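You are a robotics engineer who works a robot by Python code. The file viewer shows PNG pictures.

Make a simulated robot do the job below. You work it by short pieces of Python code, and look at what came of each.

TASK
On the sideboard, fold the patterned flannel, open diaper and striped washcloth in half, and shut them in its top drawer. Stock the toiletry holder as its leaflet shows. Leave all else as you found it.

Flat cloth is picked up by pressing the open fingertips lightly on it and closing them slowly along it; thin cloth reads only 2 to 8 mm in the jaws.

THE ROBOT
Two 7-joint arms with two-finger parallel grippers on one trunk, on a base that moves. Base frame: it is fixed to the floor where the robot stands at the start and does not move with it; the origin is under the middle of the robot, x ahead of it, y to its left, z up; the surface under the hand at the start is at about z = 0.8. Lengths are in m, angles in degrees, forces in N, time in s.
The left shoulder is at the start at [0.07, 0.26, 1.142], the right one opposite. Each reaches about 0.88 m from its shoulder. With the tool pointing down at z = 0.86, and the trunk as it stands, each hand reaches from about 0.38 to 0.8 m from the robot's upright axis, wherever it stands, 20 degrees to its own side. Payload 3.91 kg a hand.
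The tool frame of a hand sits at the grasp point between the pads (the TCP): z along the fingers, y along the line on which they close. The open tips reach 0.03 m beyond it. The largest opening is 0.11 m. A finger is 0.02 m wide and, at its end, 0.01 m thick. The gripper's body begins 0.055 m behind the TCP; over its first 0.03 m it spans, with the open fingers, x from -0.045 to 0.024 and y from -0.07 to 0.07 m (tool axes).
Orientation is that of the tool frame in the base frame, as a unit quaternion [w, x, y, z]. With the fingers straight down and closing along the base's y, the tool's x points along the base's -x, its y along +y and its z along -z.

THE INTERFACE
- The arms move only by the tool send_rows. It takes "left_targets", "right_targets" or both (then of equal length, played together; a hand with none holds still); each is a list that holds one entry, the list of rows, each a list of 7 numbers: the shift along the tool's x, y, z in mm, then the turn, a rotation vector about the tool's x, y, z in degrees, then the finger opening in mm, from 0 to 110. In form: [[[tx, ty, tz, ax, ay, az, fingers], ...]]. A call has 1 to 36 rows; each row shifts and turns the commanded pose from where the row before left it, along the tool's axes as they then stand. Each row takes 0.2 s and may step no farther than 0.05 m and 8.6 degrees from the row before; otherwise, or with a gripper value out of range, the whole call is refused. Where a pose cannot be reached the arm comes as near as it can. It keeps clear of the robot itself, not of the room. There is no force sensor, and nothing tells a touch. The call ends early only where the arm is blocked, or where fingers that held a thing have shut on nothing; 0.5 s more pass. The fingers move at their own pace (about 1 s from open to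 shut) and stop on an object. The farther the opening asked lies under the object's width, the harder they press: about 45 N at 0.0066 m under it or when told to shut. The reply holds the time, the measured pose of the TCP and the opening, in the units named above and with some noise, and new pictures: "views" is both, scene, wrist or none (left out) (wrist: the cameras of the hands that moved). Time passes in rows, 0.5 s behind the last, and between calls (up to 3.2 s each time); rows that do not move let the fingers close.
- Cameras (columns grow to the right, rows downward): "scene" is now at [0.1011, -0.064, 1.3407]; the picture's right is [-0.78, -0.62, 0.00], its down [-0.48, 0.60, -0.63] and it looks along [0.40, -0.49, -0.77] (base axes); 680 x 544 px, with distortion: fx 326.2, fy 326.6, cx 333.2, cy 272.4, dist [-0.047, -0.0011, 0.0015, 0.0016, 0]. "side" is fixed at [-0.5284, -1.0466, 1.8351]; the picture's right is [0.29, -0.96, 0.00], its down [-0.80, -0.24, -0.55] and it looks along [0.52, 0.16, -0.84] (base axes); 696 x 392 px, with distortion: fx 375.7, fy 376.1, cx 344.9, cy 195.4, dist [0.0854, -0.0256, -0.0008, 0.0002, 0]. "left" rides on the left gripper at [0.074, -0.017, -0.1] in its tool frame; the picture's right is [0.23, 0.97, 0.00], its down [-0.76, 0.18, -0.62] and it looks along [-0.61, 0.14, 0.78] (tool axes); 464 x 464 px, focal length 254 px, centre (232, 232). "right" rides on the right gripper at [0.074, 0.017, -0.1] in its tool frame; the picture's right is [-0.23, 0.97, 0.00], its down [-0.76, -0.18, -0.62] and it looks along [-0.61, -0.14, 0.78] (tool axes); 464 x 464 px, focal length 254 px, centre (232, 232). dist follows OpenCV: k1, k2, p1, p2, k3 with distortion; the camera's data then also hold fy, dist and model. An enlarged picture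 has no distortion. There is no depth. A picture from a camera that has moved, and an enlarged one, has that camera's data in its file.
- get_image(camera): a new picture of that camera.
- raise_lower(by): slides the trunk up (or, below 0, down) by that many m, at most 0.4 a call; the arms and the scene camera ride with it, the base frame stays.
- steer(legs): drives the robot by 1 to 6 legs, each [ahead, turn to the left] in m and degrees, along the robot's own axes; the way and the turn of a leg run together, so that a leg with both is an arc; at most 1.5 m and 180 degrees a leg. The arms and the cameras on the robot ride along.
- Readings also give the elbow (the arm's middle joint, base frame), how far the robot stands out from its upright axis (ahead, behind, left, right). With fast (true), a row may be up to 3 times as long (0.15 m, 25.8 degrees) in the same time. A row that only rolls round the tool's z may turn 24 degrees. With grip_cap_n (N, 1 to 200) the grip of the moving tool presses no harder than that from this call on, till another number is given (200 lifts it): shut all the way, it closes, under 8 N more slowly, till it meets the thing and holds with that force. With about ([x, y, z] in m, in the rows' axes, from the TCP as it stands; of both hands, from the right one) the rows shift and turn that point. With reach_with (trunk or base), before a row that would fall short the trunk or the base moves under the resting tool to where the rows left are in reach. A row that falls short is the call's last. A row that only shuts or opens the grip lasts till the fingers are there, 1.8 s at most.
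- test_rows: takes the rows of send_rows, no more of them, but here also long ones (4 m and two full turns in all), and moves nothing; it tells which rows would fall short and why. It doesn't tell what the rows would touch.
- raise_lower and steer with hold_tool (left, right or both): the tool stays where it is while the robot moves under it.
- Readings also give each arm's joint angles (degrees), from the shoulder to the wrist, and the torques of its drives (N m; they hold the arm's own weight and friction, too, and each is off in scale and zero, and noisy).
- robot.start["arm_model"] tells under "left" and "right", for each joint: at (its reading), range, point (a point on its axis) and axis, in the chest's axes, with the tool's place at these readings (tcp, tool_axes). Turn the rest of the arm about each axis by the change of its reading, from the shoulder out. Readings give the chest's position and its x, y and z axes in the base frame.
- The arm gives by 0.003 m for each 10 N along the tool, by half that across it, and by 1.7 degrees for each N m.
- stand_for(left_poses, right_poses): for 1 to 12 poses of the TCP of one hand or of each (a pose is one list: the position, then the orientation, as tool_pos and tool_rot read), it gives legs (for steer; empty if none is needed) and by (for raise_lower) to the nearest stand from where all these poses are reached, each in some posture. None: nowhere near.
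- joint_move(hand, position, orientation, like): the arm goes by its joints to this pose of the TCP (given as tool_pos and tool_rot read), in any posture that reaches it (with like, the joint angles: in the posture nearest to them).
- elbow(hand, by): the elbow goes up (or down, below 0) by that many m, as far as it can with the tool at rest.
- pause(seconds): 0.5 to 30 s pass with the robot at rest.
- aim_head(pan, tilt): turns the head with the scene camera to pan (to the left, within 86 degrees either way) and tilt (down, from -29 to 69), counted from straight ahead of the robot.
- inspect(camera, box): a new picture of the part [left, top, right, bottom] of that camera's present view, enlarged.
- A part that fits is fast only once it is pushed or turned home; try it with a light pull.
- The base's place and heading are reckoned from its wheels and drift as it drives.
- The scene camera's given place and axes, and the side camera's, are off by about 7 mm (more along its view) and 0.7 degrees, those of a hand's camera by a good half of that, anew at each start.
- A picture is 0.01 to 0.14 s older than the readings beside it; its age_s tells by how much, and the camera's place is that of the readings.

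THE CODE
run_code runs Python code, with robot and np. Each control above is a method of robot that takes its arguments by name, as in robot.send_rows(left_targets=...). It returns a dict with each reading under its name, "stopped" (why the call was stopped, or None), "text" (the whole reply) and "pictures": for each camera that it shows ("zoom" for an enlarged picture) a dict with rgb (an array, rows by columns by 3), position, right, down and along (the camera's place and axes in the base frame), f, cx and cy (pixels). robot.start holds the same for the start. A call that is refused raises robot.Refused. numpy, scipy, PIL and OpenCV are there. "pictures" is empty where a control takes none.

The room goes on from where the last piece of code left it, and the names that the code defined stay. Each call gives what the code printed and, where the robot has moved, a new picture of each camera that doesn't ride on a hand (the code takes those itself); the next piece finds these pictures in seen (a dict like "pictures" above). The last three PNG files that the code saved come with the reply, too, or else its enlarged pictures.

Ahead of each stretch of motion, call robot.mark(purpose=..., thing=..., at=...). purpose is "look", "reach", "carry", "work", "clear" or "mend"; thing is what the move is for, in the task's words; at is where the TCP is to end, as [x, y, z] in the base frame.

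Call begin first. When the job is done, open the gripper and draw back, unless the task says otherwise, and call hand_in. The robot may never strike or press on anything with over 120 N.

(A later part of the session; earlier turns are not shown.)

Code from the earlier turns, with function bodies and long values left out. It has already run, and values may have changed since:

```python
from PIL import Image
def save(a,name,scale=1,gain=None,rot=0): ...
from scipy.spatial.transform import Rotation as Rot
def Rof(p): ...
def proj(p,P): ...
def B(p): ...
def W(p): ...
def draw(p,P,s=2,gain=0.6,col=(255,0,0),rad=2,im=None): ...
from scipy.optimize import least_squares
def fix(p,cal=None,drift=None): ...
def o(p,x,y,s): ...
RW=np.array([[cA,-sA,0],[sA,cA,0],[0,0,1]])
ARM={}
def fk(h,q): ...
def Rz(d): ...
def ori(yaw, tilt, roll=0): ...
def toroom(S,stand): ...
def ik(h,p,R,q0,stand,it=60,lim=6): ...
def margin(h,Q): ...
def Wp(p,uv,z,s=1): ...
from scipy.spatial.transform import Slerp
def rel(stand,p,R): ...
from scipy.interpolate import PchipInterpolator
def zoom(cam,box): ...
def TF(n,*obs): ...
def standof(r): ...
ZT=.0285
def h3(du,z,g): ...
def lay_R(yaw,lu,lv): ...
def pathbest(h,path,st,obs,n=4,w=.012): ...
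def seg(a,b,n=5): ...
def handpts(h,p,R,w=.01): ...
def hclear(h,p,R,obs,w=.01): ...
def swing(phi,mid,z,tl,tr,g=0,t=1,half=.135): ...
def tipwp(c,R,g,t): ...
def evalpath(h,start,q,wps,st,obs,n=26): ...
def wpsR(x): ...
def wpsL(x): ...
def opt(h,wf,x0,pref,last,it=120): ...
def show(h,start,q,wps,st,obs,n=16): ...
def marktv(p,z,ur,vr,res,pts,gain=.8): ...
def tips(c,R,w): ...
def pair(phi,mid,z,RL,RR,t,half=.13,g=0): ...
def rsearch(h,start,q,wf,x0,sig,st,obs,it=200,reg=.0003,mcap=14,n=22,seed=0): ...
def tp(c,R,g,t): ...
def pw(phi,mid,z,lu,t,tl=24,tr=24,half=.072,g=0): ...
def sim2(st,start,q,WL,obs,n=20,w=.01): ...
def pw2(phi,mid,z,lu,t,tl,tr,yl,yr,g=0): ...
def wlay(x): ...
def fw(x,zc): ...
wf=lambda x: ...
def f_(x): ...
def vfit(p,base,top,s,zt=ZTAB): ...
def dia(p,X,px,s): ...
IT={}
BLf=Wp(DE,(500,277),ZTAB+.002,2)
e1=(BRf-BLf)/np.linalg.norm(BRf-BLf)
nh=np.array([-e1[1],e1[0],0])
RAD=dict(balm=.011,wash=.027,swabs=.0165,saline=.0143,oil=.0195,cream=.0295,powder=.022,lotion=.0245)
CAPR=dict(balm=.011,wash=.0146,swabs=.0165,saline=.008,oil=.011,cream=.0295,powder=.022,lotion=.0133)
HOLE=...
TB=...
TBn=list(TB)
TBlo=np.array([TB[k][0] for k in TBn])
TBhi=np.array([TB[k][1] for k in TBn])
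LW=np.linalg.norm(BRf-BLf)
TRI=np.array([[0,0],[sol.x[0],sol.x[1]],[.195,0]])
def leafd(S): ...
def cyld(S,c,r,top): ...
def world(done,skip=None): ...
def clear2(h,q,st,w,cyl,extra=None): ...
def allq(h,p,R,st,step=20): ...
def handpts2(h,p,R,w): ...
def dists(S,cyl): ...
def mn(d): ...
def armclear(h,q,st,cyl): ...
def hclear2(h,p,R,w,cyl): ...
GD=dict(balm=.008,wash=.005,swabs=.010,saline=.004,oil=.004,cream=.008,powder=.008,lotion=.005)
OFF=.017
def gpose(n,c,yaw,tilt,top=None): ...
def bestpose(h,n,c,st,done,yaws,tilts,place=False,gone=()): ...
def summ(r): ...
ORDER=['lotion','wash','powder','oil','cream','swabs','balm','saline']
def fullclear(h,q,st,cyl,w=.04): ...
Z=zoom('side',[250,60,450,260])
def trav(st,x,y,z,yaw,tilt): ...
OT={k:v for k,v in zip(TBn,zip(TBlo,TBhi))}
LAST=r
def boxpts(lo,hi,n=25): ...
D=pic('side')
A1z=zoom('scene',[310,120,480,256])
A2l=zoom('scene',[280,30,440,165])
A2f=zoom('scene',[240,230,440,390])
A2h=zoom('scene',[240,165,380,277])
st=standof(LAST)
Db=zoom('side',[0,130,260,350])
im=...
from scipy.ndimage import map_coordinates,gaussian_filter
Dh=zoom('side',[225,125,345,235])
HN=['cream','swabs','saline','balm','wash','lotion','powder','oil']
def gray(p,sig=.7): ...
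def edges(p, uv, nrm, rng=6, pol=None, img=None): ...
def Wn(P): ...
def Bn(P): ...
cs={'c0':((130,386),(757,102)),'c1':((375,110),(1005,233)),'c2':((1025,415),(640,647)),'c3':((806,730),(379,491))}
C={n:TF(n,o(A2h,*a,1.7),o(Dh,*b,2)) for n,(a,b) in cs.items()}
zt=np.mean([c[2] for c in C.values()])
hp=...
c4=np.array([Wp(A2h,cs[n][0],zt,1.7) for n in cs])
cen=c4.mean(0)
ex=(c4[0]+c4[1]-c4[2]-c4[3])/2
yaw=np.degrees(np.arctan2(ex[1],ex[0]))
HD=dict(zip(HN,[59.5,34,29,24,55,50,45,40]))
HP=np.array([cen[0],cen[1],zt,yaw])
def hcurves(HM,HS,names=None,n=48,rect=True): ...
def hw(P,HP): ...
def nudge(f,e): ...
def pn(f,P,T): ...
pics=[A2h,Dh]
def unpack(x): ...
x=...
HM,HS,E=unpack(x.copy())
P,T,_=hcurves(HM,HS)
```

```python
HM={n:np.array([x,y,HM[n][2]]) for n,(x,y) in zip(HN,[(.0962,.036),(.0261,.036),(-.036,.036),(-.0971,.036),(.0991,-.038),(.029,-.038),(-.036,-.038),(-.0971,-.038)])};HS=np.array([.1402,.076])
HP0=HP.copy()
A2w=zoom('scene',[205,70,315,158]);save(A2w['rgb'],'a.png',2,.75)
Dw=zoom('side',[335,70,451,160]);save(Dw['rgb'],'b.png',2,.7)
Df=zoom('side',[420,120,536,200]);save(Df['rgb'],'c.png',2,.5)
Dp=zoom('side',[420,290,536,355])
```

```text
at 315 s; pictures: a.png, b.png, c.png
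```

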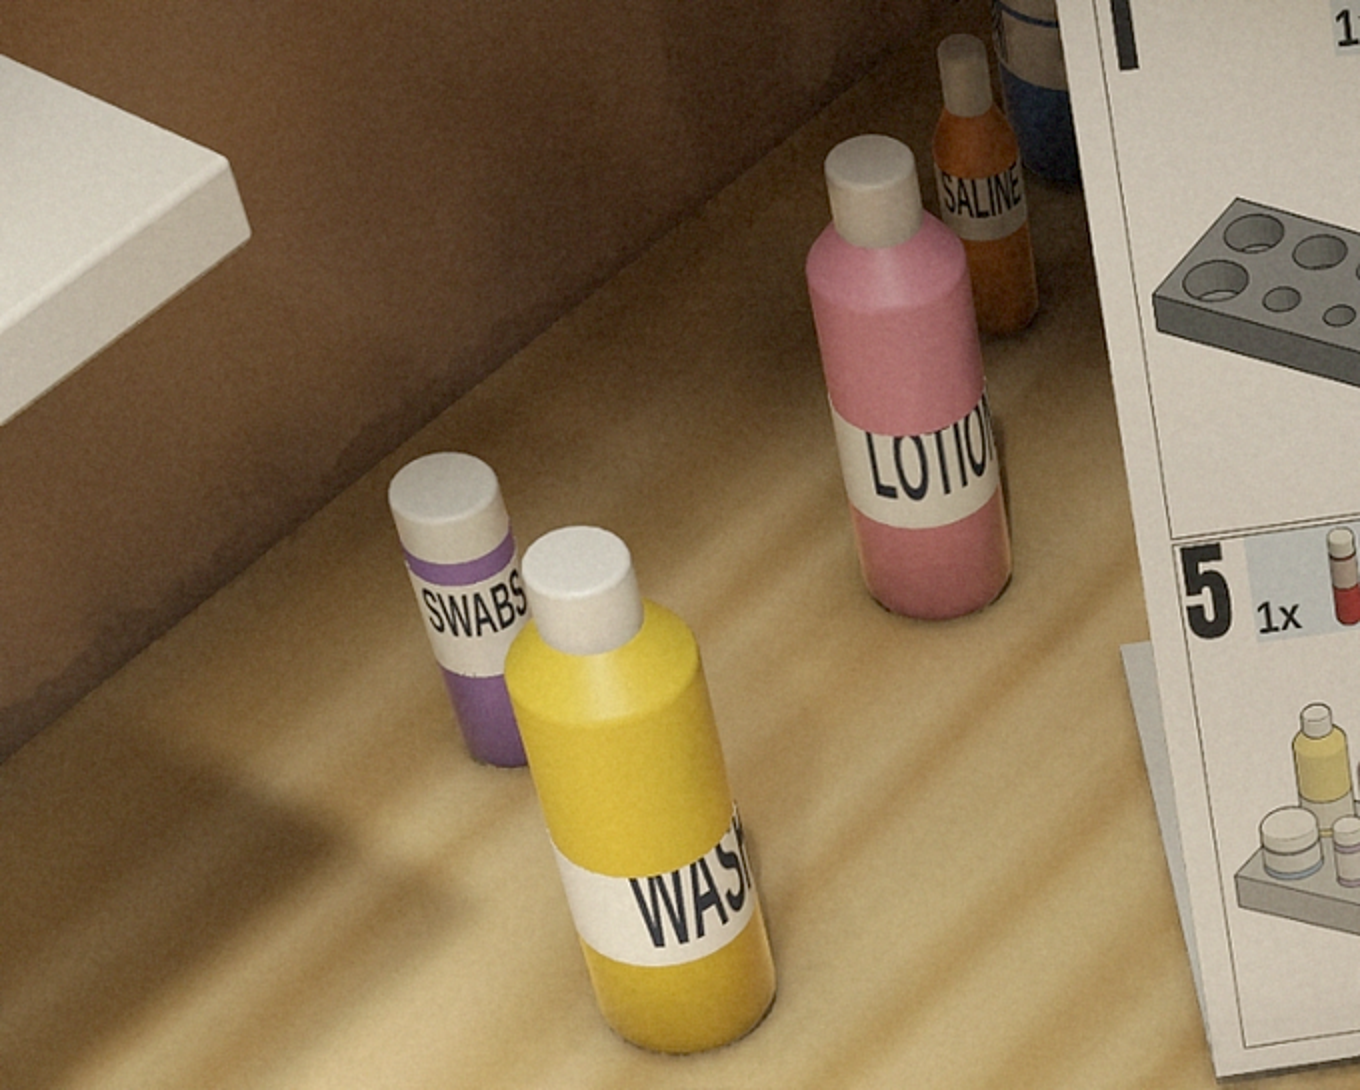

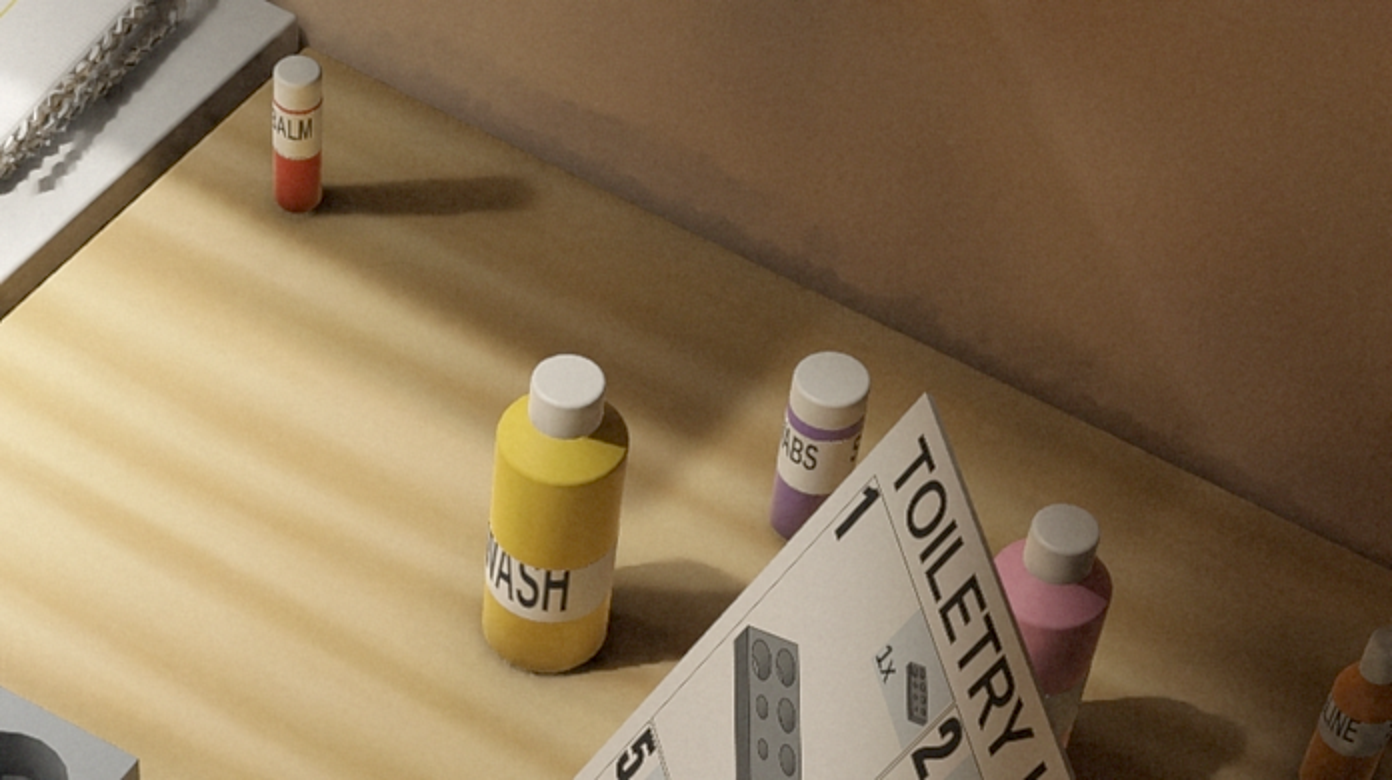

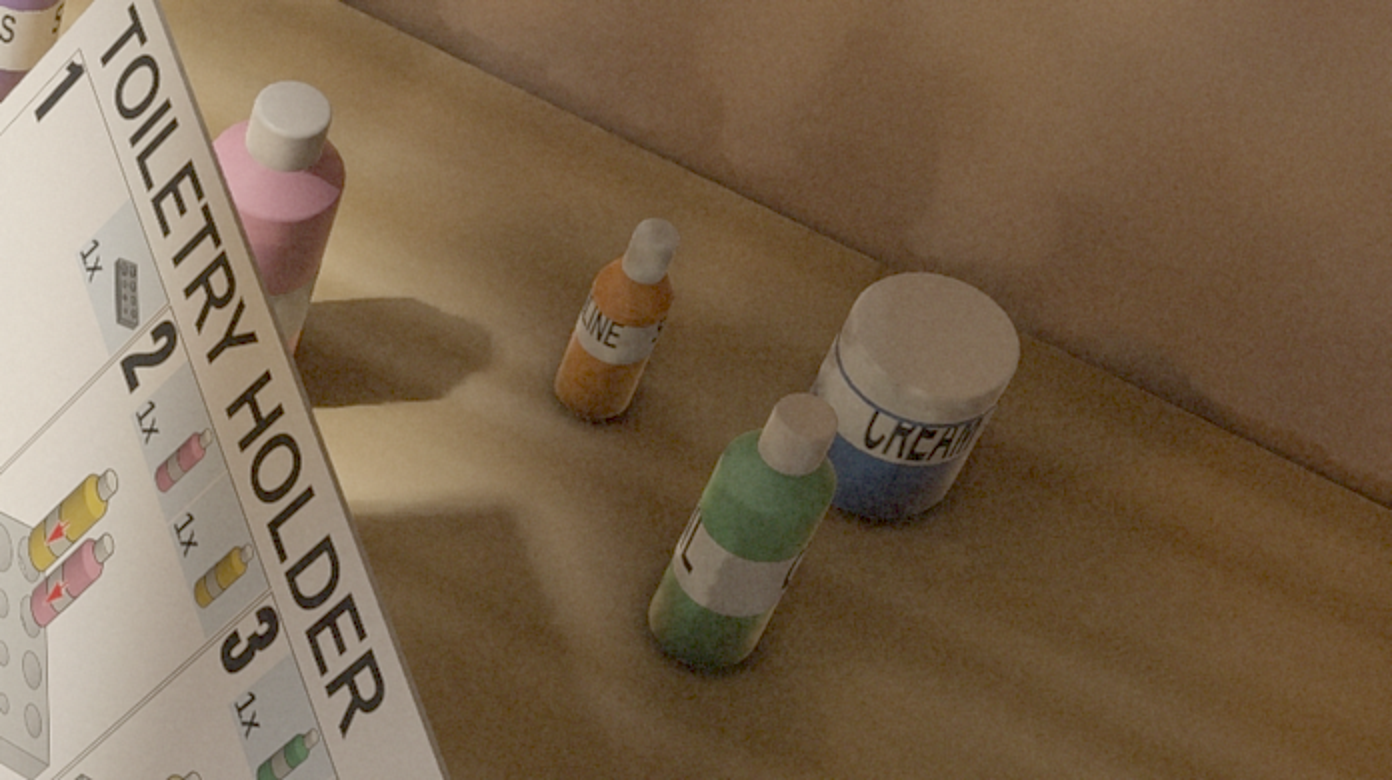

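```python
ZTAB=.7995
T3={}
T3['wash']=TF('wash',o(A2w,576,563,2),o(Dw,568,381,2))
T3['lotion']=TF('lotion',o(A2w,869,161,2),o(Dw,1065,529,2),o(Df,292,109,2))
T3['swabs']=TF('swabs',o(A2w,443,487,2),o(Dw,831,378,2))
T3['saline']=TF('saline',o(A2w,961,48,2),o(Df,656,237,2))
T3['balm']=TF('balm',o(A1z,100,486,1.7),o(Dw,297,70,2))
save(Dp['rgb'],'a.png',1.5,.5)
def bcurves(f,b,a,m,parts='ctsf'):
    # m: H, r, rc, hc(cap height), hb(body height); points and tangents of the outline seen from camera f
    H,r,rc,hc,hb=m;c=W(f['position']);a=a/np.linalg.norm(a);d=c-b;dh=d-(d@a)*a;L=np.linalg.norm(dh);e1=dh/L;e2=np.cross(a,e1);P=[];T=[];lab=[]
    def side(rr,h0,h1,n,l):
        th=np.arccos(min(rr/L,1))
        for s in(-1,1):
            for h in np.linspace(h0,h1,n):P.append(b+a*h+rr*(np.cos(th)*e1+s*np.sin(th)*e2));T.append(a*s);lab.append(l)
    def arc(rr,h,t0,t1,n,l):
        for t in np.radians(np.linspace(t0,t1,n)):P.append(b+a*h+rr*(np.cos(t)*e1+np.sin(t)*e2));T.append(-np.sin(t)*e1+np.cos(t)*e2);lab.append(l)
    if 's' in parts:side(r,.005,hb-.003,24,'s')
    if 'c' in parts:side(rc,H-hc+.002,H-.003,6,'c')
    if 't' in parts:arc(rc,H-.0008,100,260,18,'t')
    if 'f' in parts:arc(r,.003,-75,75,20,'f')
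    if 'n' in parts:arc(rc,H-hc,-70,70,14,'n')
    return np.array(P),np.array(T),np.array(lab)
BM={'wash':[.14,.0265,.0146,.02,.108],'lotion':[.13,.024,.0133,.02,.098],'swabs':[.085,.0165,.0165,.015,.068],'saline':[.085,.014,.008,.02,.053],'balm':[.075,.0115,.0115,.013,.06],'oil':[.115,.019,.011,.02,.083],'cream':[.065,.029,.029,.015,.05],'powder':[.105,.0215,.0215,.015,.088]}
for n,(p,uv) in {'oil':(Df,(805,419)),'cream':(Df,(930,340))}.items():T3[n]=Wp(p,uv,ZTAB+BM[n][0],2);print(n,T3[n])
def showb(p,items,s=2,gain=.6,f=None):
    f=f or fix(p);P=np.vstack([bcurves(f,np.array([c[0],c[1],c[2]]),np.array([0,0,1.]) if len(c)<6 else np.array(c[3:]),BM[n],'ctsfn')[0] for n,c in items.items()]);return draw(f,Bn(P),s,gain,rad=1)
its={n:[c[0],c[1],ZTAB] for n,c in T3.items()}
Image.fromarray(showb(A2w,its)).save('b.png');Image.fromarray(showb(Df,its)).save('c.png')
```

```text
wash [ 0.6708 -0.7048  0.9377] [0.0002, 0.0002]
lotion [ 0.7282 -0.8928  0.927 ] [0.0012, 0.0007, 0.0005]
swabs [ 0.7891 -0.7606  0.8791] [0.0002, 0.0002]
saline [ 0.796  -1.0085  0.8802] [0.0013, 0.0013]
balm [ 0.8202 -0.4658  0.8726] [0.002, 0.002]
oil [ 0.7193 -1.0872  0.9145]
cream [ 0.8231 -1.1025  0.8645]
at 315 s; pictures: a.png, b.png, c.png
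```

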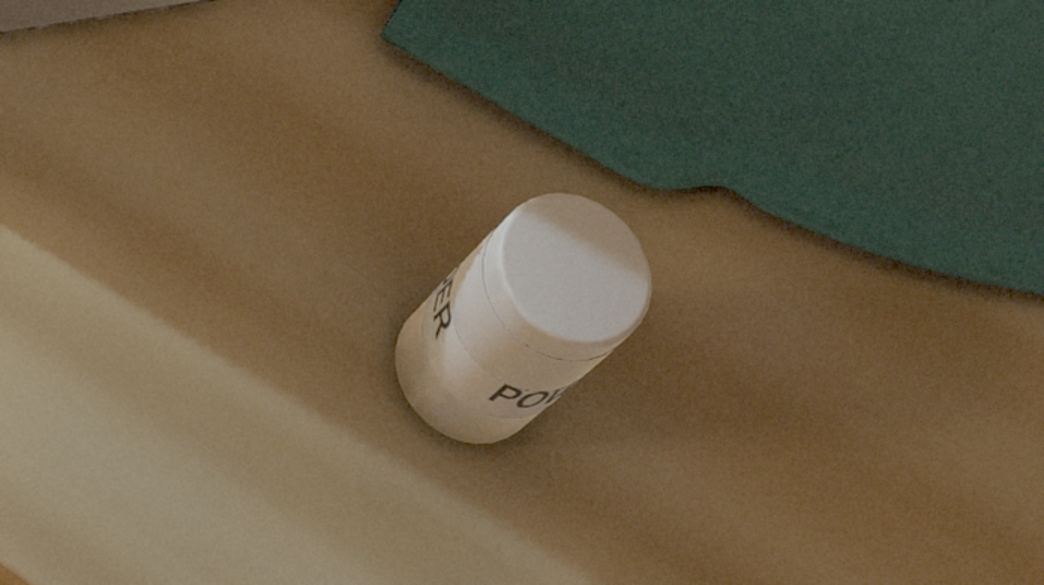

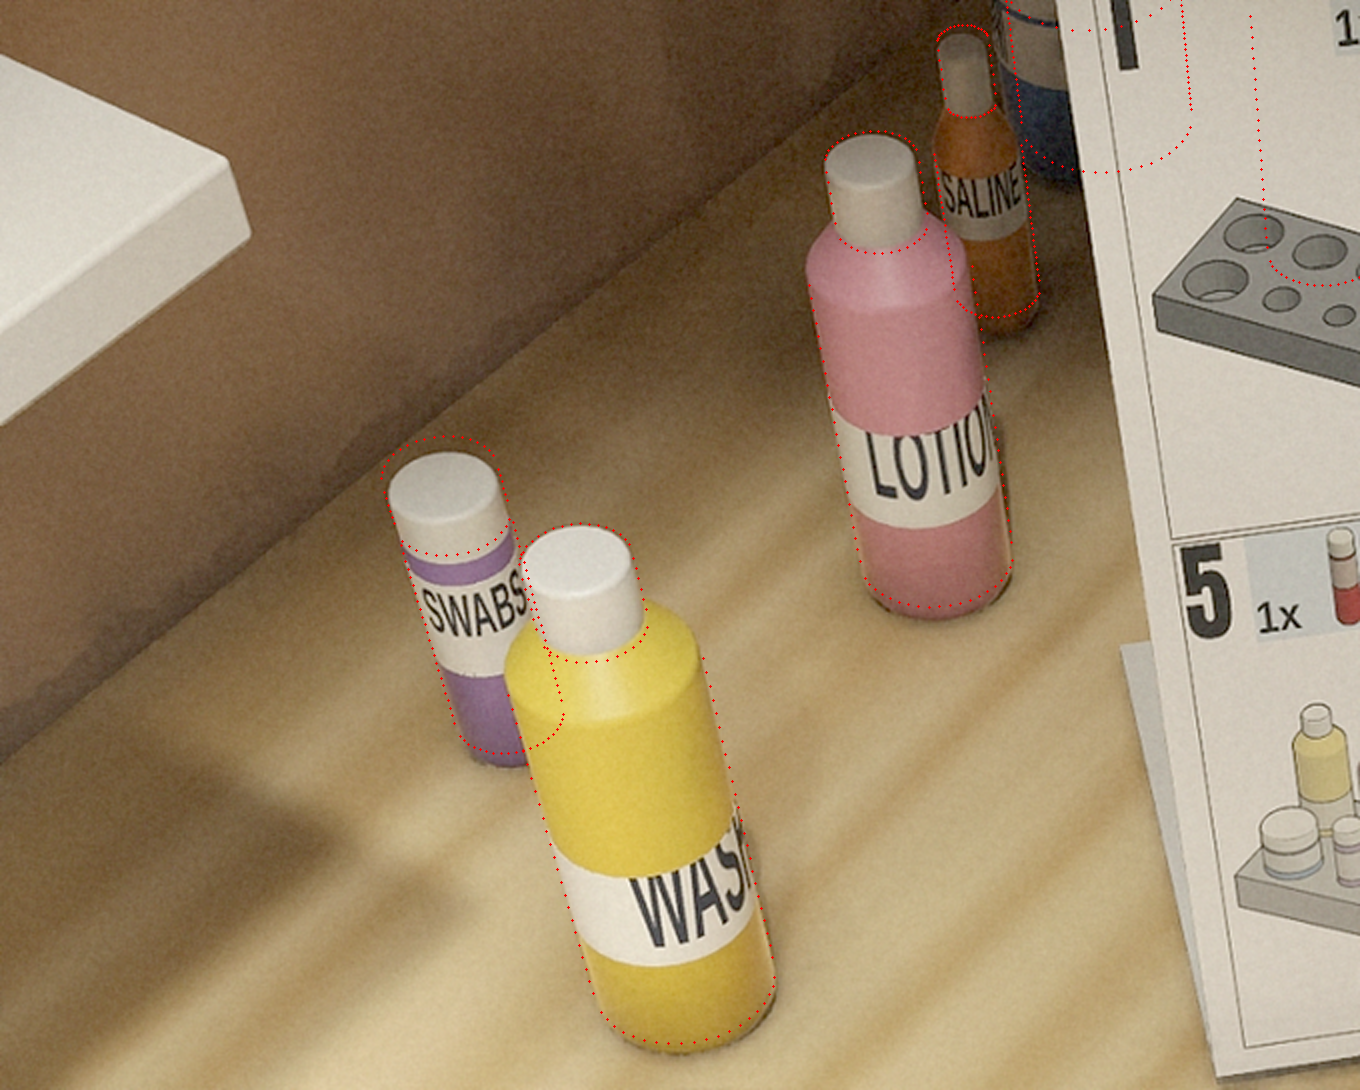

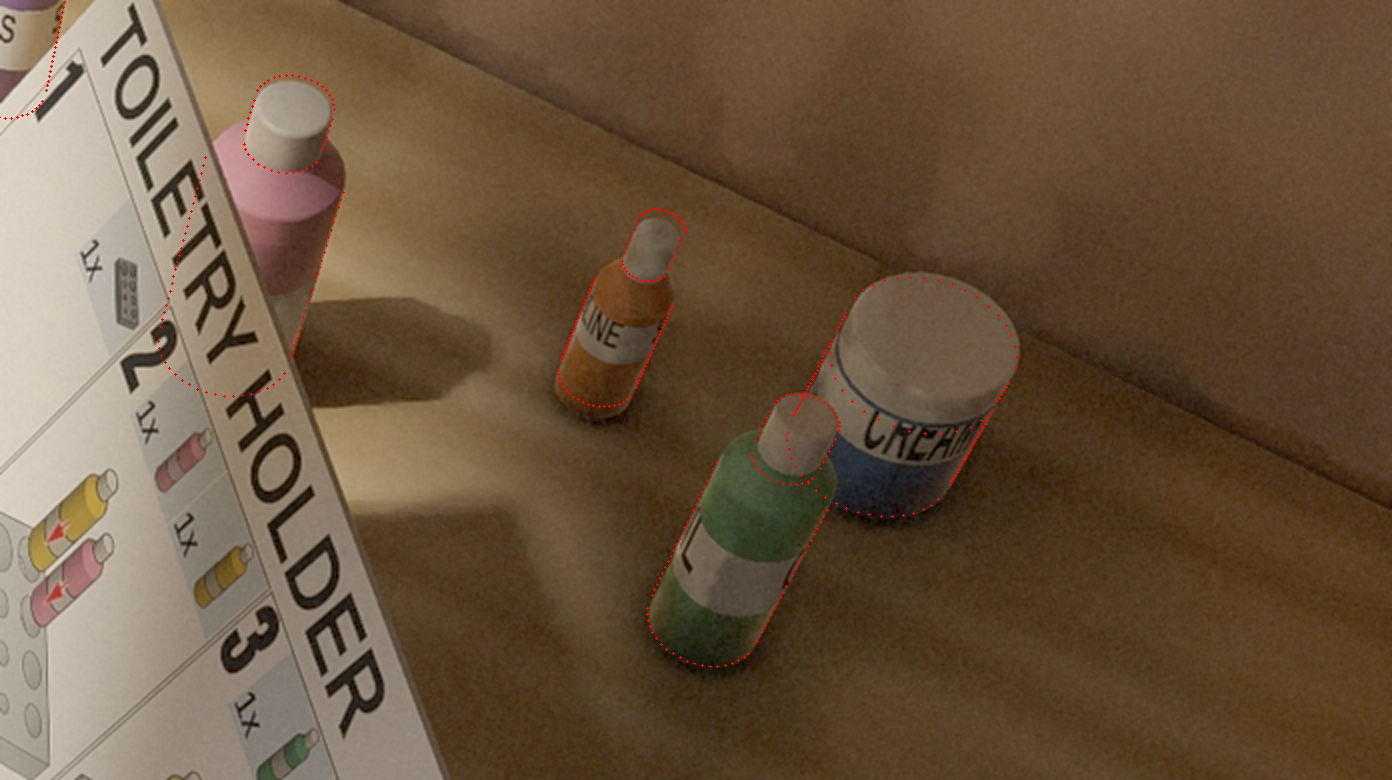

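```python
A2p=zoom('scene',[390,45,500,133]);A2m=zoom('scene',[120,120,230,208])
T3['powder']=Wp(Dp,(573,268),ZTAB+.105,1.5)
def fitb(n,b0,views,freeM=True,rgs=(7,4,2.5),zs=.004):
    # views: (pic, parts)
    x0=np.array([*b0,*BM[n][:4],*np.zeros(2*len(views))]);x=x0.copy()
    for rg in rgs:
        O=[]
        for i,(p,parts) in enumerate(views):
            f=fix(p);P,T,lab=bcurves(f,x[:3],np.array([0,0,1.]),[*x[3:7],BM[n][4]],parts);uv,nr=pn(f,P,T);m,s=edges(p,uv+x[7+2*i:9+2*i],nr,rg);O.append((f,m,nr,s>4))
        def res(x):
            r=[]
            for i,((p,parts),(f,m,nr,ok)) in enumerate(zip(views,O)):
                P=bcurves(f,x[:3],np.array([0,0,1.]),[*x[3:7],BM[n][4]],parts)[0];r.append(((proj(f,Bn(P))+x[7+2*i:9+2*i]-m)*nr).sum(1)*ok/.4)
            return np.concatenate(r+[x[7:]/2,(x[2:3]-x0[2])/zs,(x[3:7]-x0[3:7])/(.005 if freeM else 1e-5)])
        sol=least_squares(res,x,loss='cauchy',x_scale=np.r_[np.ones(7)*.001,np.ones(len(x)-7)]);x=sol.x
    print(n,x[:3].round(4),'H,r,rc,hc',(x[3:7]*[1000,2000,2000,1000]).round(1),x[7:].round(1),round(np.median(abs(sol.fun))*.4,2));return x
V={'wash':[(A2w,'ctsfn'),(Dw,'ctsfn'),(A1z,'ctsfn')],'lotion':[(A2w,'ctsfn'),(A1z,'ctsfn'),(Df,'ctn')],'swabs':[(A2w,'ctsfn'),(A1z,'ctsfn'),(Dw,'ctsn')],'saline':[(A2w,'ctsfn'),(Df,'ctsfn')],'balm':[(Dw,'ctsfn'),(A1z,'ctsfn'),(A2m,'ctsfn')],'oil':[(Df,'ctsfn')],'cream':[(Df,'ctsfn')],'powder':[(Dp,'ctsf'),(A2p,'ctsf')]}
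FB={}
for n in V:
    z=T3[n][2]-BM[n][0] if n in('wash','lotion','swabs','saline','balm') else .797
    FB[n]=fitb(n,[T3[n][0],T3[n][1],z],V[n],zs=.004 if len(V[n])>1 else .0005)
```

```text
wash [ 0.672  -0.7003  0.7971] H,r,rc,hc [144.6  51.8  27.9  18.1] [ 8.   0.3  3.5  6.3  2.8 -2.8] 0.23
lotion [ 0.731  -0.8905  0.7947] H,r,rc,hc [134.8  47.1  25.5  17.9] [ 5.3  1.3  2.2 -2.4  0.2  6.2] 0.19
swabs [ 0.7836 -0.7527  0.8005] H,r,rc,hc [85.9 30.4 31.  13.8] [ 4.5 -0.7  1.2 -3.8 11.1  6.7] 0.23
saline [ 0.7937 -1.0041  0.7969] H,r,rc,hc [87.5 27.6 15.  17.6] [ 0.6 -1.1  5.7  4.6] 0.14
balm [ 0.8289 -0.458   0.7937] H,r,rc,hc [75.5 21.8 21.4 13.6] [ 0.8  7.7 11.2 -1.1 23.  -0.5] 0.26
oil [ 0.718  -1.0834  0.797 ] H,r,rc,hc [117.4  37.7  20.8  17.1] [7.2 0.2] 0.11
cream [ 0.8255 -1.1026  0.797 ] H,r,rc,hc [68.7 57.9 56.8 13.5] [0.6 0.1] 0.06
powder [ 0.2671 -1.2785  0.7975] H,r,rc,hc [109.1  42.5  42.   15. ] [10.6  0.6 -4.5 -0.5] 0.05
at 315 s; pictures: 458_zoom.png, 459_zoom.png
```

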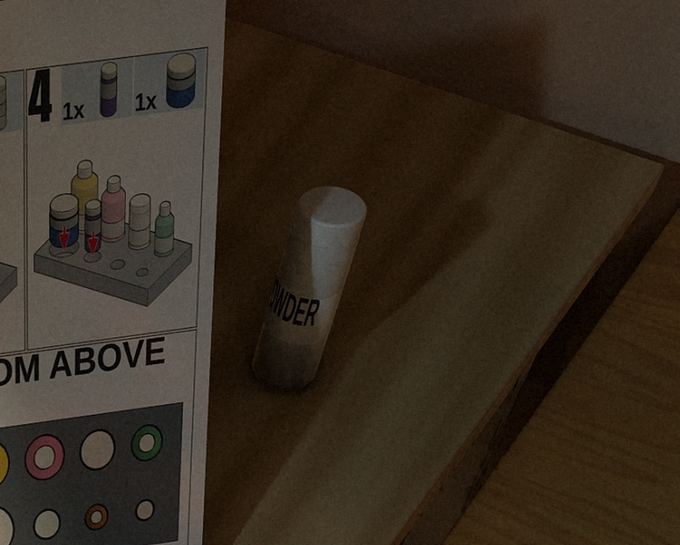

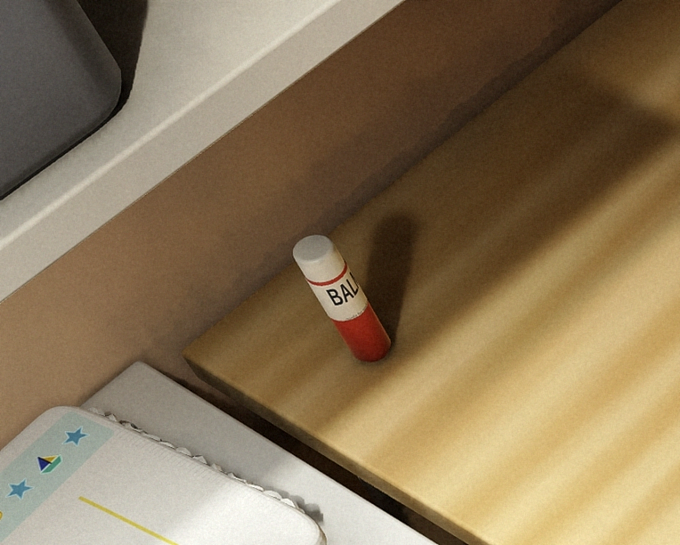

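```python
TLf=TF('TL',o(A2l,137,222,2.2),o(Z,967,215,2));TRf=TF('TR',o(A2l,1316,83,2.2),o(Z,1157,729,2));BLn=TF('BL',o(A2l,273,1131,2.2),o(Z,753,453,2));BRn=TF('BR',o(A2l,1277,980,2.2),o(D,783,589,2))
print('old',BLf,e1,nh,LW,TRI)
print('prop',Wp(A2l,(202,818),.797,2.2),Wp(D,(914,573),.797,2))
TF('powder',o(Dp,573,268,1.5),o(A2p,332,207,1))
print(TBn)
```

```text
TL [ 0.6271 -0.866   1.0617] [0.0008, 0.0008]
TR [ 0.3333 -1.168   1.0619] [0.003, 0.003]
BL [ 0.5184 -0.7632  0.7999] [0.0009, 0.0009]
BR [ 0.2247 -1.061   0.8061] [0.0015, 0.0015]
old [ 0.5265 -0.7572  0.789 ] [-0.6941 -0.7199  0.    ] [ 0.7199 -0.6941  0.    ] 0.4280307606002583 [[0.     0.    ]
 [0.1512 0.2629]
 [0.195  0.    ]]
prop [ 0.6604 -0.8987  0.797 ] [ 0.3585 -1.1964  0.797 ]
powder [ 0.2743 -1.2822  0.9047] [0.0035, 0.0035]
['side', 'shelf', 'towel', 'planter', 'wall', 'tab', 'desk', 'carton', 'jar', 'holder', 'stacks']
at 315 s; pictures: none, as the robot has not moved
```

```python
ZTAB=.798
BLf=np.array([.519,-.762,.798]);e1=np.array([-.294,-.300,0]);LW=np.linalg.norm(e1)+.002;e1/=np.linalg.norm(e1);nh=np.array([-e1[1],e1[0],0]);TRI=np.array([[0,.798],[.151,1.063],[.197,.798]])
print(nh,(TLf-BLf)@nh)
S_=np.array([[.45,-1.0,1.2,0]]);print('leaf test',leafd(S_))
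BM={'wash':[.143,.026,.014,.018,.11],'lotion':[.133,.0235,.0127,.018,.10],'swabs':[.084,.016,.016,.014,.068],'saline':[.085,.0135,.0075,.0175,.053],'balm':[.074,.011,.011,.0136,.06],'oil':[.116,.0185,.0103,.0175,.084],'cream':[.067,.0285,.0285,.0135,.052],'powder':[.107,.021,.021,.015,.09]}
pos={'wash':(.671,-.704),'lotion':(.729,-.892),'swabs':(.789,-.760),'saline':(.796,-1.008),'balm':(.820,-.466),'oil':(.720,-1.087),'cream':(.826,-1.102),'powder':(.272,-1.282)}
for n in pos:IT[n]=np.array([*pos[n],ZTAB+BM[n][0]]);RAD[n]=BM[n][1];CAPR[n]=BM[n][2]
def sethole():
    for n in HN:HOLE[n]=hw(np.array([[HM[n][0],HM[n][1],0]]),HP)[0][:2]
sethole()
def setTB(k,lo,hi):
    i=TBn.index(k);TBlo[i]=lo;TBhi[i]=hi;TB[k]=(lo,hi);OT[k]=(TBlo[i],TBhi[i])
setTB('tab',[.136,-1.66,.75],[.93,-.405,.799]);setTB('holder',[.2,-.65,.79],[.492,-.478,.834])
print(HOLE)
```

```text
[ 0.7142 -0.6999  0.    ] 0.15001393745278851
leaf test [0.396]
{'cream': array([ 0.4397, -0.5218]), 'swabs': array([ 0.3698, -0.5265]), 'saline': array([ 0.3078, -0.5306]), 'balm': array([ 0.2469, -0.5346]), 'wash': array([ 0.4475, -0.5954]), 'lotion': array([ 0.3776, -0.6001]), 'powder': array([ 0.3127, -0.6044]), 'oil': array([ 0.2518, -0.6085])}
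at 315 s; pictures: none, as the robot has not moved
```

```python
TRI=np.array([[0,0],[.151,.265],[.197,0]]);print(leafd(np.array([[.48,-1.017,1.2,0]])))
import time;t0=time.time()
SP=[.093,-.338]
for hd in(-70,-85,-100):
    st=SP+[hd,1.42];print('heading',hd)
    for n in('lotion','wash'):
        done=ORDER[:ORDER.index(n)]
        print(' ',n,'pick ',summ(bestpose('left',n,IT[n][:2],st,done,range(-120,41,15),(10,25,40,55))))
        print(' ',n,'place',summ(bestpose('left',n,HOLE[n],st,done,range(-180,1,15),(10,25,40,55),place=True)))
print(time.time()-t0)
```

```text
[0.137]
heading -70
  lotion pick  t40 y-75 s45 shelf | t55 y-75 s39 wash
  lotion place t10 y-180 s45  | t25 y-180 s45  | t40 y-105 s45  | t55 y-120 s35 shelf
  wash pick  t10 y30 s45  | t25 y30 s44  | t40 y0 s37  | t55 y-30 s27 shelf
  wash place t10 y-180 s45  | t25 y-75 s45  | t40 y-90 s45  | t55 y-90 s34 
heading -85
  lotion pick  t25 y-90 s45  | t40 y-105 s45  | t55 y-90 s45 
  lotion place t10 y-180 s45  | t25 y-180 s44 shelf | t40 y-120 s39 shelf | t55 y-120 s26 
  wash pick  t10 y30 s45  | t25 y15 s45  | t40 y30 s33  | t55 y30 s31 
  wash place t10 y-180 s45  | t25 y-15 s14  | t40 y-90 s36  | t55 y-90 s31 
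heading -100
  lotion pick  t10 y-105 s45  | t25 y-105 s45  | t40 y-105 s45  | t55 y-105 s45 
  lotion place t10 y-180 s29  | t25 y-180 s37 shelf | t40 y-120 s41  | t55 y-105 s18 
  wash pick  t10 y30 s45  | t25 y15 s45  | t40 y0 s45  | t55 y15 s45 
  wash place t10 y-180 s37  | t25 y-120 s11 shelf | t40 y-90 s34  | t55 y-90 s25 
16.0096218585968
at 315 s; pictures: none, as the robot has not moved
```

```python
t0=time.time()
def reachgrid(n,hd,z,gone=()):
    st=SP+[hd,z];done=ORDER[:ORDER.index(n)]
    return summ(bestpose('left',n,IT[n][:2],st,done,range(-120,41,12),(25,35,45,55,65),gone=gone))
for n,zs in(('powder',(1.15,1.25)),('oil',(1.2,1.3,1.42)),('saline',(1.2,1.3,1.42)),('cream',(1.12,1.2,1.28))):
    for hd in(-100,-110,-120):
        for z in zs:print(n,hd,z,reachgrid(n,hd,z,gone=('saline',) if n=='cream' else ()))
print(time.time()-t0)
```

```text
powder -100 1.15 
powder -100 1.25 
powder -110 1.15 t55 y-72 s21 leaflet | t65 y-72 s12 leaflet
powder -110 1.25 t65 y-72 s12 leaflet
powder -120 1.15 t35 y-72 s25 leaflet | t45 y-60 s45  | t55 y-60 s45  | t65 y-60 s45 
powder -120 1.25 t35 y-84 s2 leaflet | t45 y-72 s24 leaflet | t55 y-60 s45  | t65 y-60 s45 
oil -100 1.2 t35 y-84 s45  | t45 y-96 s41 leaflet | t55 y-96 s31 leaflet | t65 y-96 s25 leaflet
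oil -100 1.3 t35 y-72 s45  | t45 y-84 s29 leaflet | t55 y-84 s6 leaflet | t65 y-84 s3 leaflet
oil -100 1.42 
oil -110 1.2 t25 y-60 s45  | t35 y-84 s45  | t45 y-96 s41  | t55 y-96 s32  | t65 y-96 s32 shelf
oil -110 1.3 t35 y-84 s45 leaflet | t45 y-84 s35 leaflet | t55 y-84 s12 leaflet | t65 y-84 s3 leaflet
oil -110 1.42 
oil -120 1.2 t25 y-72 s45  | t35 y-84 s45 shelf | t45 y-96 s45  | t55 y-96 s44 leaflet | t65 y-96 s40 leaflet
oil -120 1.3 t25 y-48 s45  | t35 y-84 s45  | t45 y-84 s38 leaflet | t55 y-84 s13 leaflet | t65 y-84 s3 leaflet
oil -120 1.42 t45 y-36 s2 leaflet
saline -100 1.2 t25 y-48 s44 shelf | t35 y-84 s45  | t45 y-84 s45  | t55 y-96 s45 leaflet | t65 y-84 s45 
saline -100 1.3 t35 y-72 s45  | t45 y-72 s37  | t55 y-84 s45  | t65 y-72 s37 leaflet
saline -100 1.42 
saline -110 1.2 t25 y-72 s45  | t35 y-84 s45  | t45 y-84 s45  | t55 y-96 s45  | t65 y-72 s38 shelf
saline -110 1.3 t35 y-72 s45  | t45 y-84 s45  | t55 y-84 s45  | t65 y-84 s45 
saline -110 1.42 
saline -120 1.2 t25 y-72 s45  | t35 y-84 s45  | t45 y-84 s45  | t55 y-84 s45  | t65 y-72 s45 leaflet
saline -120 1.3 t35 y-72 s45  | t45 y-72 s45  | t55 y-72 s45  | t65 y-72 s45 leaflet
saline -120 1.42 
cream -100 1.12 t55 y-60 s29 leaflet | t65 y-72 s38 wash
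cream -100 1.2 t65 y-60 s3 leaflet
cream -100 1.28 
cream -110 1.12 t45 y-60 s22 leaflet | t55 y-72 s45  | t65 y-72 s38 shelf
cream -110 1.2 t55 y-60 s17 leaflet | t65 y-60 s8 leaflet
cream -110 1.28 
cream -120 1.12 t45 y-60 s15 leaflet | t55 y-72 s43 leaflet | t65 y-72 s38 leaflet
cream -120 1.2 t55 y-60 s11 leaflet | t65 y-60 s5 leaflet
cream -120 1.28 
16.33654808998108
at 315 s; pictures: none, as the robot has not moved
```

```python
for hd in(-110,-120):
    st=SP+[hd,1.425];print('heading',hd)
    for n in ORDER:
        done=ORDER[:ORDER.index(n)]
        if n in('lotion','wash','swabs','balm'):print(' ',n,'pick ',summ(bestpose('left',n,IT[n][:2],st,done,range(-120,61,15),(10,25,35,45,55,65))))
        print(' ',n,'place',summ(bestpose('left',n,HOLE[n],st,done,range(-225,46,15),(10,25,35,45,55,65),place=True)))
```

```text
heading -110
  lotion pick  t10 y-105 s45  | t25 y-105 s45  | t35 y-105 s45 towel | t45 y-105 s45  | t55 y-90 s45  | t65 y-90 s19 wash
  lotion place t10 y-210 s29  | t25 y-180 s36 shelf | t35 y45 s35  | t45 y45 s39  | t55 y-225 s28  | t65 y-225 s42 
  wash pick  t10 y30 s45  | t25 y15 s45  | t35 y0 s45  | t45 y0 s45  | t55 y-15 s45  | t65 y15 s45 
  wash place t10 y-180 s37  | t25 y45 s39  | t35 y-105 s30 towel | t45 y-225 s41  | t55 y-225 s45  | t65 y-225 s45 leaflet
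  powder place t10 y45 s40  | t25 y45 s36 lotion | t35 y30 s37  | t45 y45 s33 lotion | t55 y45 s25  | t65 y30 s10 
  oil place t10 y-225 s34  | t25 y-225 s45 powder | t35 y-195 s45  | t45 y-180 s45  | t55 y-210 s24  | t65 y-225 s15 powder
  cream place t10 y-90 s40  | t25 y-45 s39 holder | t35 y-45 s36  | t45 y-60 s25  | t55 y-60 s33 column | t65 y-75 s37 
  swabs pick  t10 y-105 s45  | t25 y-30 s45  | t35 y-15 s45  | t45 y-15 s45  | t55 y-30 s45  | t65 y-15 s45 
  swabs place t10 y-135 s43  | t25 y-30 s37  | t35 y-75 s22 planter | t45 y-75 s27 cream | t55 y-90 s15  | t65 y-90 s27 cream
  balm pick  t45 y30 s17 shelf | t55 y15 s44 shelf | t65 y-15 s45 
  balm place t10 y-225 s45 oil | t25 y-105 s33 chest | t35 y30 s24 oil | t45 y30 s24 oil | t55 y30 s16  | t65 y-105 s8 column
  saline place t10 y30 s37  | t25 y-90 s21  | t35 y-165 s21 lotion | t45 y-90 s16  | t55 y-165 s15 lotion | t65 y-105 s29 
heading -120
  lotion pick  t10 y-105 s45  | t25 y-105 s45  | t35 y-105 s45  | t45 y-105 s45  | t55 y-75 s19 shelf | t65 y-60 s12 wash
  lotion place t10 y-195 s19  | t25 y-150 s42  | t35 y-120 s40 towel | t45 y45 s32  | t55 y-225 s39  | t65 y-225 s45 
  wash pick  t10 y30 s45  | t25 y15 s45  | t35 y0 s45  | t45 y0 s45  | t55 y0 s45  | t65 y-30 s45 
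  wash place t10 y-165 s40  | t25 y-105 s42  | t35 y45 s45  | t45 y45 s40  | t55 y-225 s45  | t65 y-225 s45 
  powder place t10 y-210 s33  | t25 y45 s36 lotion | t35 y45 s33 lotion | t45 y30 s36  | t55 y45 s33 lotion | t65 y45 s30 
  oil place t25 y-210 s37  | t35 y-180 s33  | t45 y45 s37  | t55 y45 s36  | t65 y-105 s21 powder
  cream place t10 y-45 s37 shelf | t25 y-45 s39 holder | t35 y-45 s23  | t45 y-60 s22  | t55 y-75 s22  | t65 y-75 s25 
  swabs pick  t10 y-90 s45  | t25 y-30 s45  | t35 y-15 s45  | t45 y-15 s45  | t55 y-15 s45  | t65 y-30 s45 
  swabs place t10 y-150 s43  | t25 y-15 s44  | t35 y-135 s25 shelf | t45 y-75 s13 column | t55 y-90 s20 planter | t65 y-90 s19 column
  balm pick  t45 y30 s17 shelf | t55 y30 s44 shelf | t65 y-15 s45 
  balm place t10 y-120 s40 chest | t25 y-120 s18  | t35 y15 s18 chest | t45 y15 s28  | t55 y30 s33 oil | t65 y-120 s26 planter
  saline place t10 y-225 s13 column | t25 y-30 s16  | t35 y-90 s19 column | t45 y-165 s9 lotion | t55 y-165 s15 lotion | t65 y-105 s29 column
at 315 s; pictures: none, as the robot has not moved
```

```python
import os;print(os.cpu_count())
GD.update({'wash':.001,'lotion':.001,'oil':.001,'saline':.001})
def graspoff(n,tilt):
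    # depth of the pad point (0,0,OFF) below the top so that the finger's lowest corner keeps off the shoulder
    t=np.radians(tilt);low=.01*np.sin(t)+(ZT-OFF)*np.cos(t)
    return (BM[n][3]-.002 if CAPR[n]<RAD[n]-.002 else GDEEP[n])-low
GDEEP={'powder':.03,'swabs':.028,'balm':.026,'cream':.026}
def gp(n,c,yaw,tilt,zb=None):
    R=ori(yaw,tilt);return np.array([c[0],c[1],(ZTAB if zb is None else zb)+BM[n][0]-graspoff(n,tilt)])-R[:,2]*OFF,R
def inhand(n,tilt):
    p,R=gp(n,(0,0),0,tilt,0);return R.T@(-p),R.T@np.array([0,0,1.])
def bsph(n,p,R,ih):
    b=p+R@ih[0];a=R@ih[1];r=RAD[n];hs=np.linspace(r*.6,BM[n][4]-r*.3,4);return np.array([[*(b+a*h),r*1.05] for h in hs])
def samp(start,wps,n):
    P=[start[0]]+[w[0] for w in wps];Rs=[start[1]]+[w[1] for w in wps]
    d=[max(np.linalg.norm(P[i+1]-P[i])/.04,np.degrees(Rot.from_matrix(Rs[i+1]@Rs[i].T).magnitude())/7.5,1e-3) for i in range(len(wps))];t=np.concatenate([[0],np.cumsum(d)]);T=t[-1]
    s=np.linspace(0,T,n+1)[1:];s[-1]=T*(1-1e-9);return PchipInterpolator(t,np.array(P))(s),Slerp(t,Rot.from_matrix(Rs))(s).as_matrix(),T
def state(h,q,st):
    p,R,_,_=fk(h,q);p,R=rel(st,p,R);p[2]+=st[3];return p,R
def score1(h,q,st,p,R,cyl,w,carry,skipb=()):
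    (d,nm),S=armclear(h,q,st,cyl);dh,nh_=hclear2(h,p,R,w,cyl);out=[(d*1000,'arm-'+nm),(dh*3000,'hand-'+nh_),(margin(h,q[None])*3,'lim%d'%(np.argmin(np.minimum(q-ARM[h]['rng'][:,0],ARM[h]['rng'][:,1]-q))+1))]
    if carry:
        D=dists(bsph(carry[0],p,R,carry[1]),cyl)
        for k in skipb:D.pop(k,None)
        k=min(D,key=D.get);out.append((D[k]*3000,'load-'+k))
    return out
def evalsegs(h,q,segs,cap=45,verbose=False):
    # segs: dict(st,wps,cyl,w,carry,skipb,n); a change of stand between segments is swept
    pen=0;worst=(99,'');T=0;st0=segs[0]['st'];Q=[q]
    for sg in segs:
        st=sg['st'];sc=[]
        if np.abs(np.array(st)-st0).max()>1e-6:
            a,b=np.array(st0),np.array(st);mid=np.r_[a[:3],b[3]] if b[3]>a[3] else np.r_[b[:3],a[3]]
            for s in [a+(mid-a)*t for t in(.33,.66,1)]+[mid+(b-mid)*t for t in(.33,.66,1)]:
                p,R=state(h,q,s);sc+=[(x-10,'move '+l) for x,l in score1(h,q,s,p,R,sg['cyl'],sg['w'],sg.get('carry'))]
            T+=abs(a[2]-b[2])/5+abs(a[3]-b[3])/.015;st0=st
        if sg['wps']:
            P_,R_,t=samp(state(h,q,st),sg['wps'],sg.get('n',8));T+=t
            for p,R in zip(P_,R_):
                q2,e=ik(h,p,R,q,st,25,lim=0)
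                if e>1.5e-3:pen+=300+e*2e4
                pen+=max(0,abs(q2-q).max()-28)*2;q=q2;sc+=score1(h,q,st,p,R,sg['cyl'],sg['w'],sg.get('carry'),sg.get('skipb',()))
        if sc:
            v=np.array([x[0] for x in sc]);pen+=(np.clip(cap-v,0,None)**2).sum()/60;m=min(sc);worst=min(worst,m)
            if verbose:print('   ',sg.get('name',''),np.round(st[2:],2),q.round(),'worst',round(m[0]),m[1],'elb',toroom(fk(h,q)[2][3][None],st)[0].round(2))
        Q.append(q)
    return pen+T*.5,worst,T,Q
def opt(f,x0,sig,it=25,lam=14,seed=0):
    rg=np.random.default_rng(seed);m=np.array(x0,float);s=np.array(sig,float);bx,bf=m.copy(),f(m);w=np.log(lam//3+1.)-np.log(np.arange(1,lam//3+1));w/=w.sum()
    for i in range(it):
        X=m+rg.normal(0,1,(lam,len(m)))*s;X[0]=bx;F=np.array([bf]+[f(x) for x in X[1:]]);k=np.argsort(F)[:len(w)]
        if F[k[0]]<bf:bx,bf=X[k[0]].copy(),F[k[0]]
        s=np.sqrt(.8*s**2+.2*(w@(X[k]-m)**2));m=w@X[k]
    return bx,bf
UP=np.array([0,0,1.]);ZH=HP[2]-.029
def cycle(n,x,stP,stQ,done,gone=(),c=None):
    tilt,yp,yq=x[:3];c=IT[n][:2] if c is None else c;cyl=[k for k in world(done,n) if k[0] not in gone];w=2*CAPR[n]+.022;ih=(n,inhand(n,tilt))
    pg,Rg=gp(n,c,yp,tilt);pq,Rq=gp(n,HOLE[n],yq,tilt,HP[2]+.006);pre=pg-Rg[:,2]*.06
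    v=(pg+pq)/2+x[3:6];Rv=ori((yp+yq)/2+x[6],tilt)
    return dict(cyl=cyl,w=w,ih=ih,pg=pg,Rg=Rg,pq=pq,Rq=Rq,pre=pre,v=v,Rv=Rv)
def segs_near(n,x,st,done,via=None):
    c=cycle(n,x,st,st,done);b=dict(st=st,cyl=c['cyl'])
    return [dict(b,name='reach',wps=(via or [])+[(c['pre'],c['Rg'])],w=c['w'],n=9,cyl=world(done)),dict(b,name='grasp',wps=[(c['pg'],c['Rg'])],w=c['w'],n=2),
      dict(b,name='carry',wps=[(c['pg']+UP*.03,c['Rg']),(c['v'],c['Rv']),(c['pq']+UP*.025,c['Rq'])],w=2*CAPR[n],n=12,carry=c['ih'],skipb=('tab',)),
      dict(b,name='insert',wps=[(c['pq']-UP*.036,c['Rq'])],w=2*CAPR[n]+.008,n=2),dict(b,name='back',wps=[(c['pq']+UP*.0-c['Rq'][:,2]*.03,c['Rq'])],w=2*CAPR[n]+.008,n=2)]
qL=np.array(LAST['left_joint angles']);t0=time.time()
for hd in(-72,-85):
    st=SP+[hd,1.42]
    f=lambda x:evalsegs('left',qL,segs_near('lotion',x,st,[]))[0]
    bx,bf=opt(f,[35,-90,-100,0,.06,.06,0],[8,12,15,.03,.03,.02,10],it=14)
    print(hd,bx.round(3),round(bf,1),time.time()-t0);evalsegs('left',qL,segs_near('lotion',bx,st,[]),verbose=True)
```

```text
2
-72 [  27.19  -101.702 -176.193    0.027    0.015    0.13     0.55 ] 15.2 14.630074739456177
    reach [-72.     1.42] [  78.   39. -117.   48.  -30.   20.  -96.] worst 33 hand-leaflet elb [ 0.66 -0.54  1.34]
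    grasp [-72.     1.42] [  68.   24. -122.   17.  -23.   36.  -94.] worst 43 arm-towel elb [ 0.59 -0.59  1.27]
    carry [-72.     1.42] [  80.   47. -120.  125.  -38.  -10. -129.] worst 48 arm-towel elb [ 0.69 -0.5   1.36]
    insert [-72.     1.42] [  72.   45. -121.  116.  -33.  -11. -137.] worst 43 arm-shelf elb [ 0.68 -0.5   1.32]
    back [-72.     1.42] [  81.   49. -120.  124.  -39.   -8. -131.] worst 56 arm-towel elb [ 0.7  -0.49  1.36]
-85 [  32.885 -111.087 -199.352    0.042   -0.017    0.165   13.38 ] 104.7 26.736968755722046
    reach [-85.     1.42] [  74.   64. -116.   61.  -18.   22. -103.] worst -18 hand-leaflet elb [ 0.7  -0.54  1.36]
    grasp [-85.     1.42] [  66.   54. -115.   46.  -13.   27. -100.] worst 42 arm-towel elb [ 0.67 -0.58  1.31]
    carry [-85.     1.42] [  85.   59. -132.  125.  -34.    2. -151.] worst 46 lim3 elb [ 0.69 -0.57  1.38]
    insert [-85.     1.42] [  76.   55. -132.  116.  -27.    1. -156.] worst 44 arm-shelf elb [ 0.67 -0.58  1.34]
    back [-85.     1.42] [  86.   60. -132.  123.  -35.    4. -153.] worst 44 lim3 elb [ 0.69 -0.56  1.39]
at 315 s; pictures: none, as the robot has not moved
```

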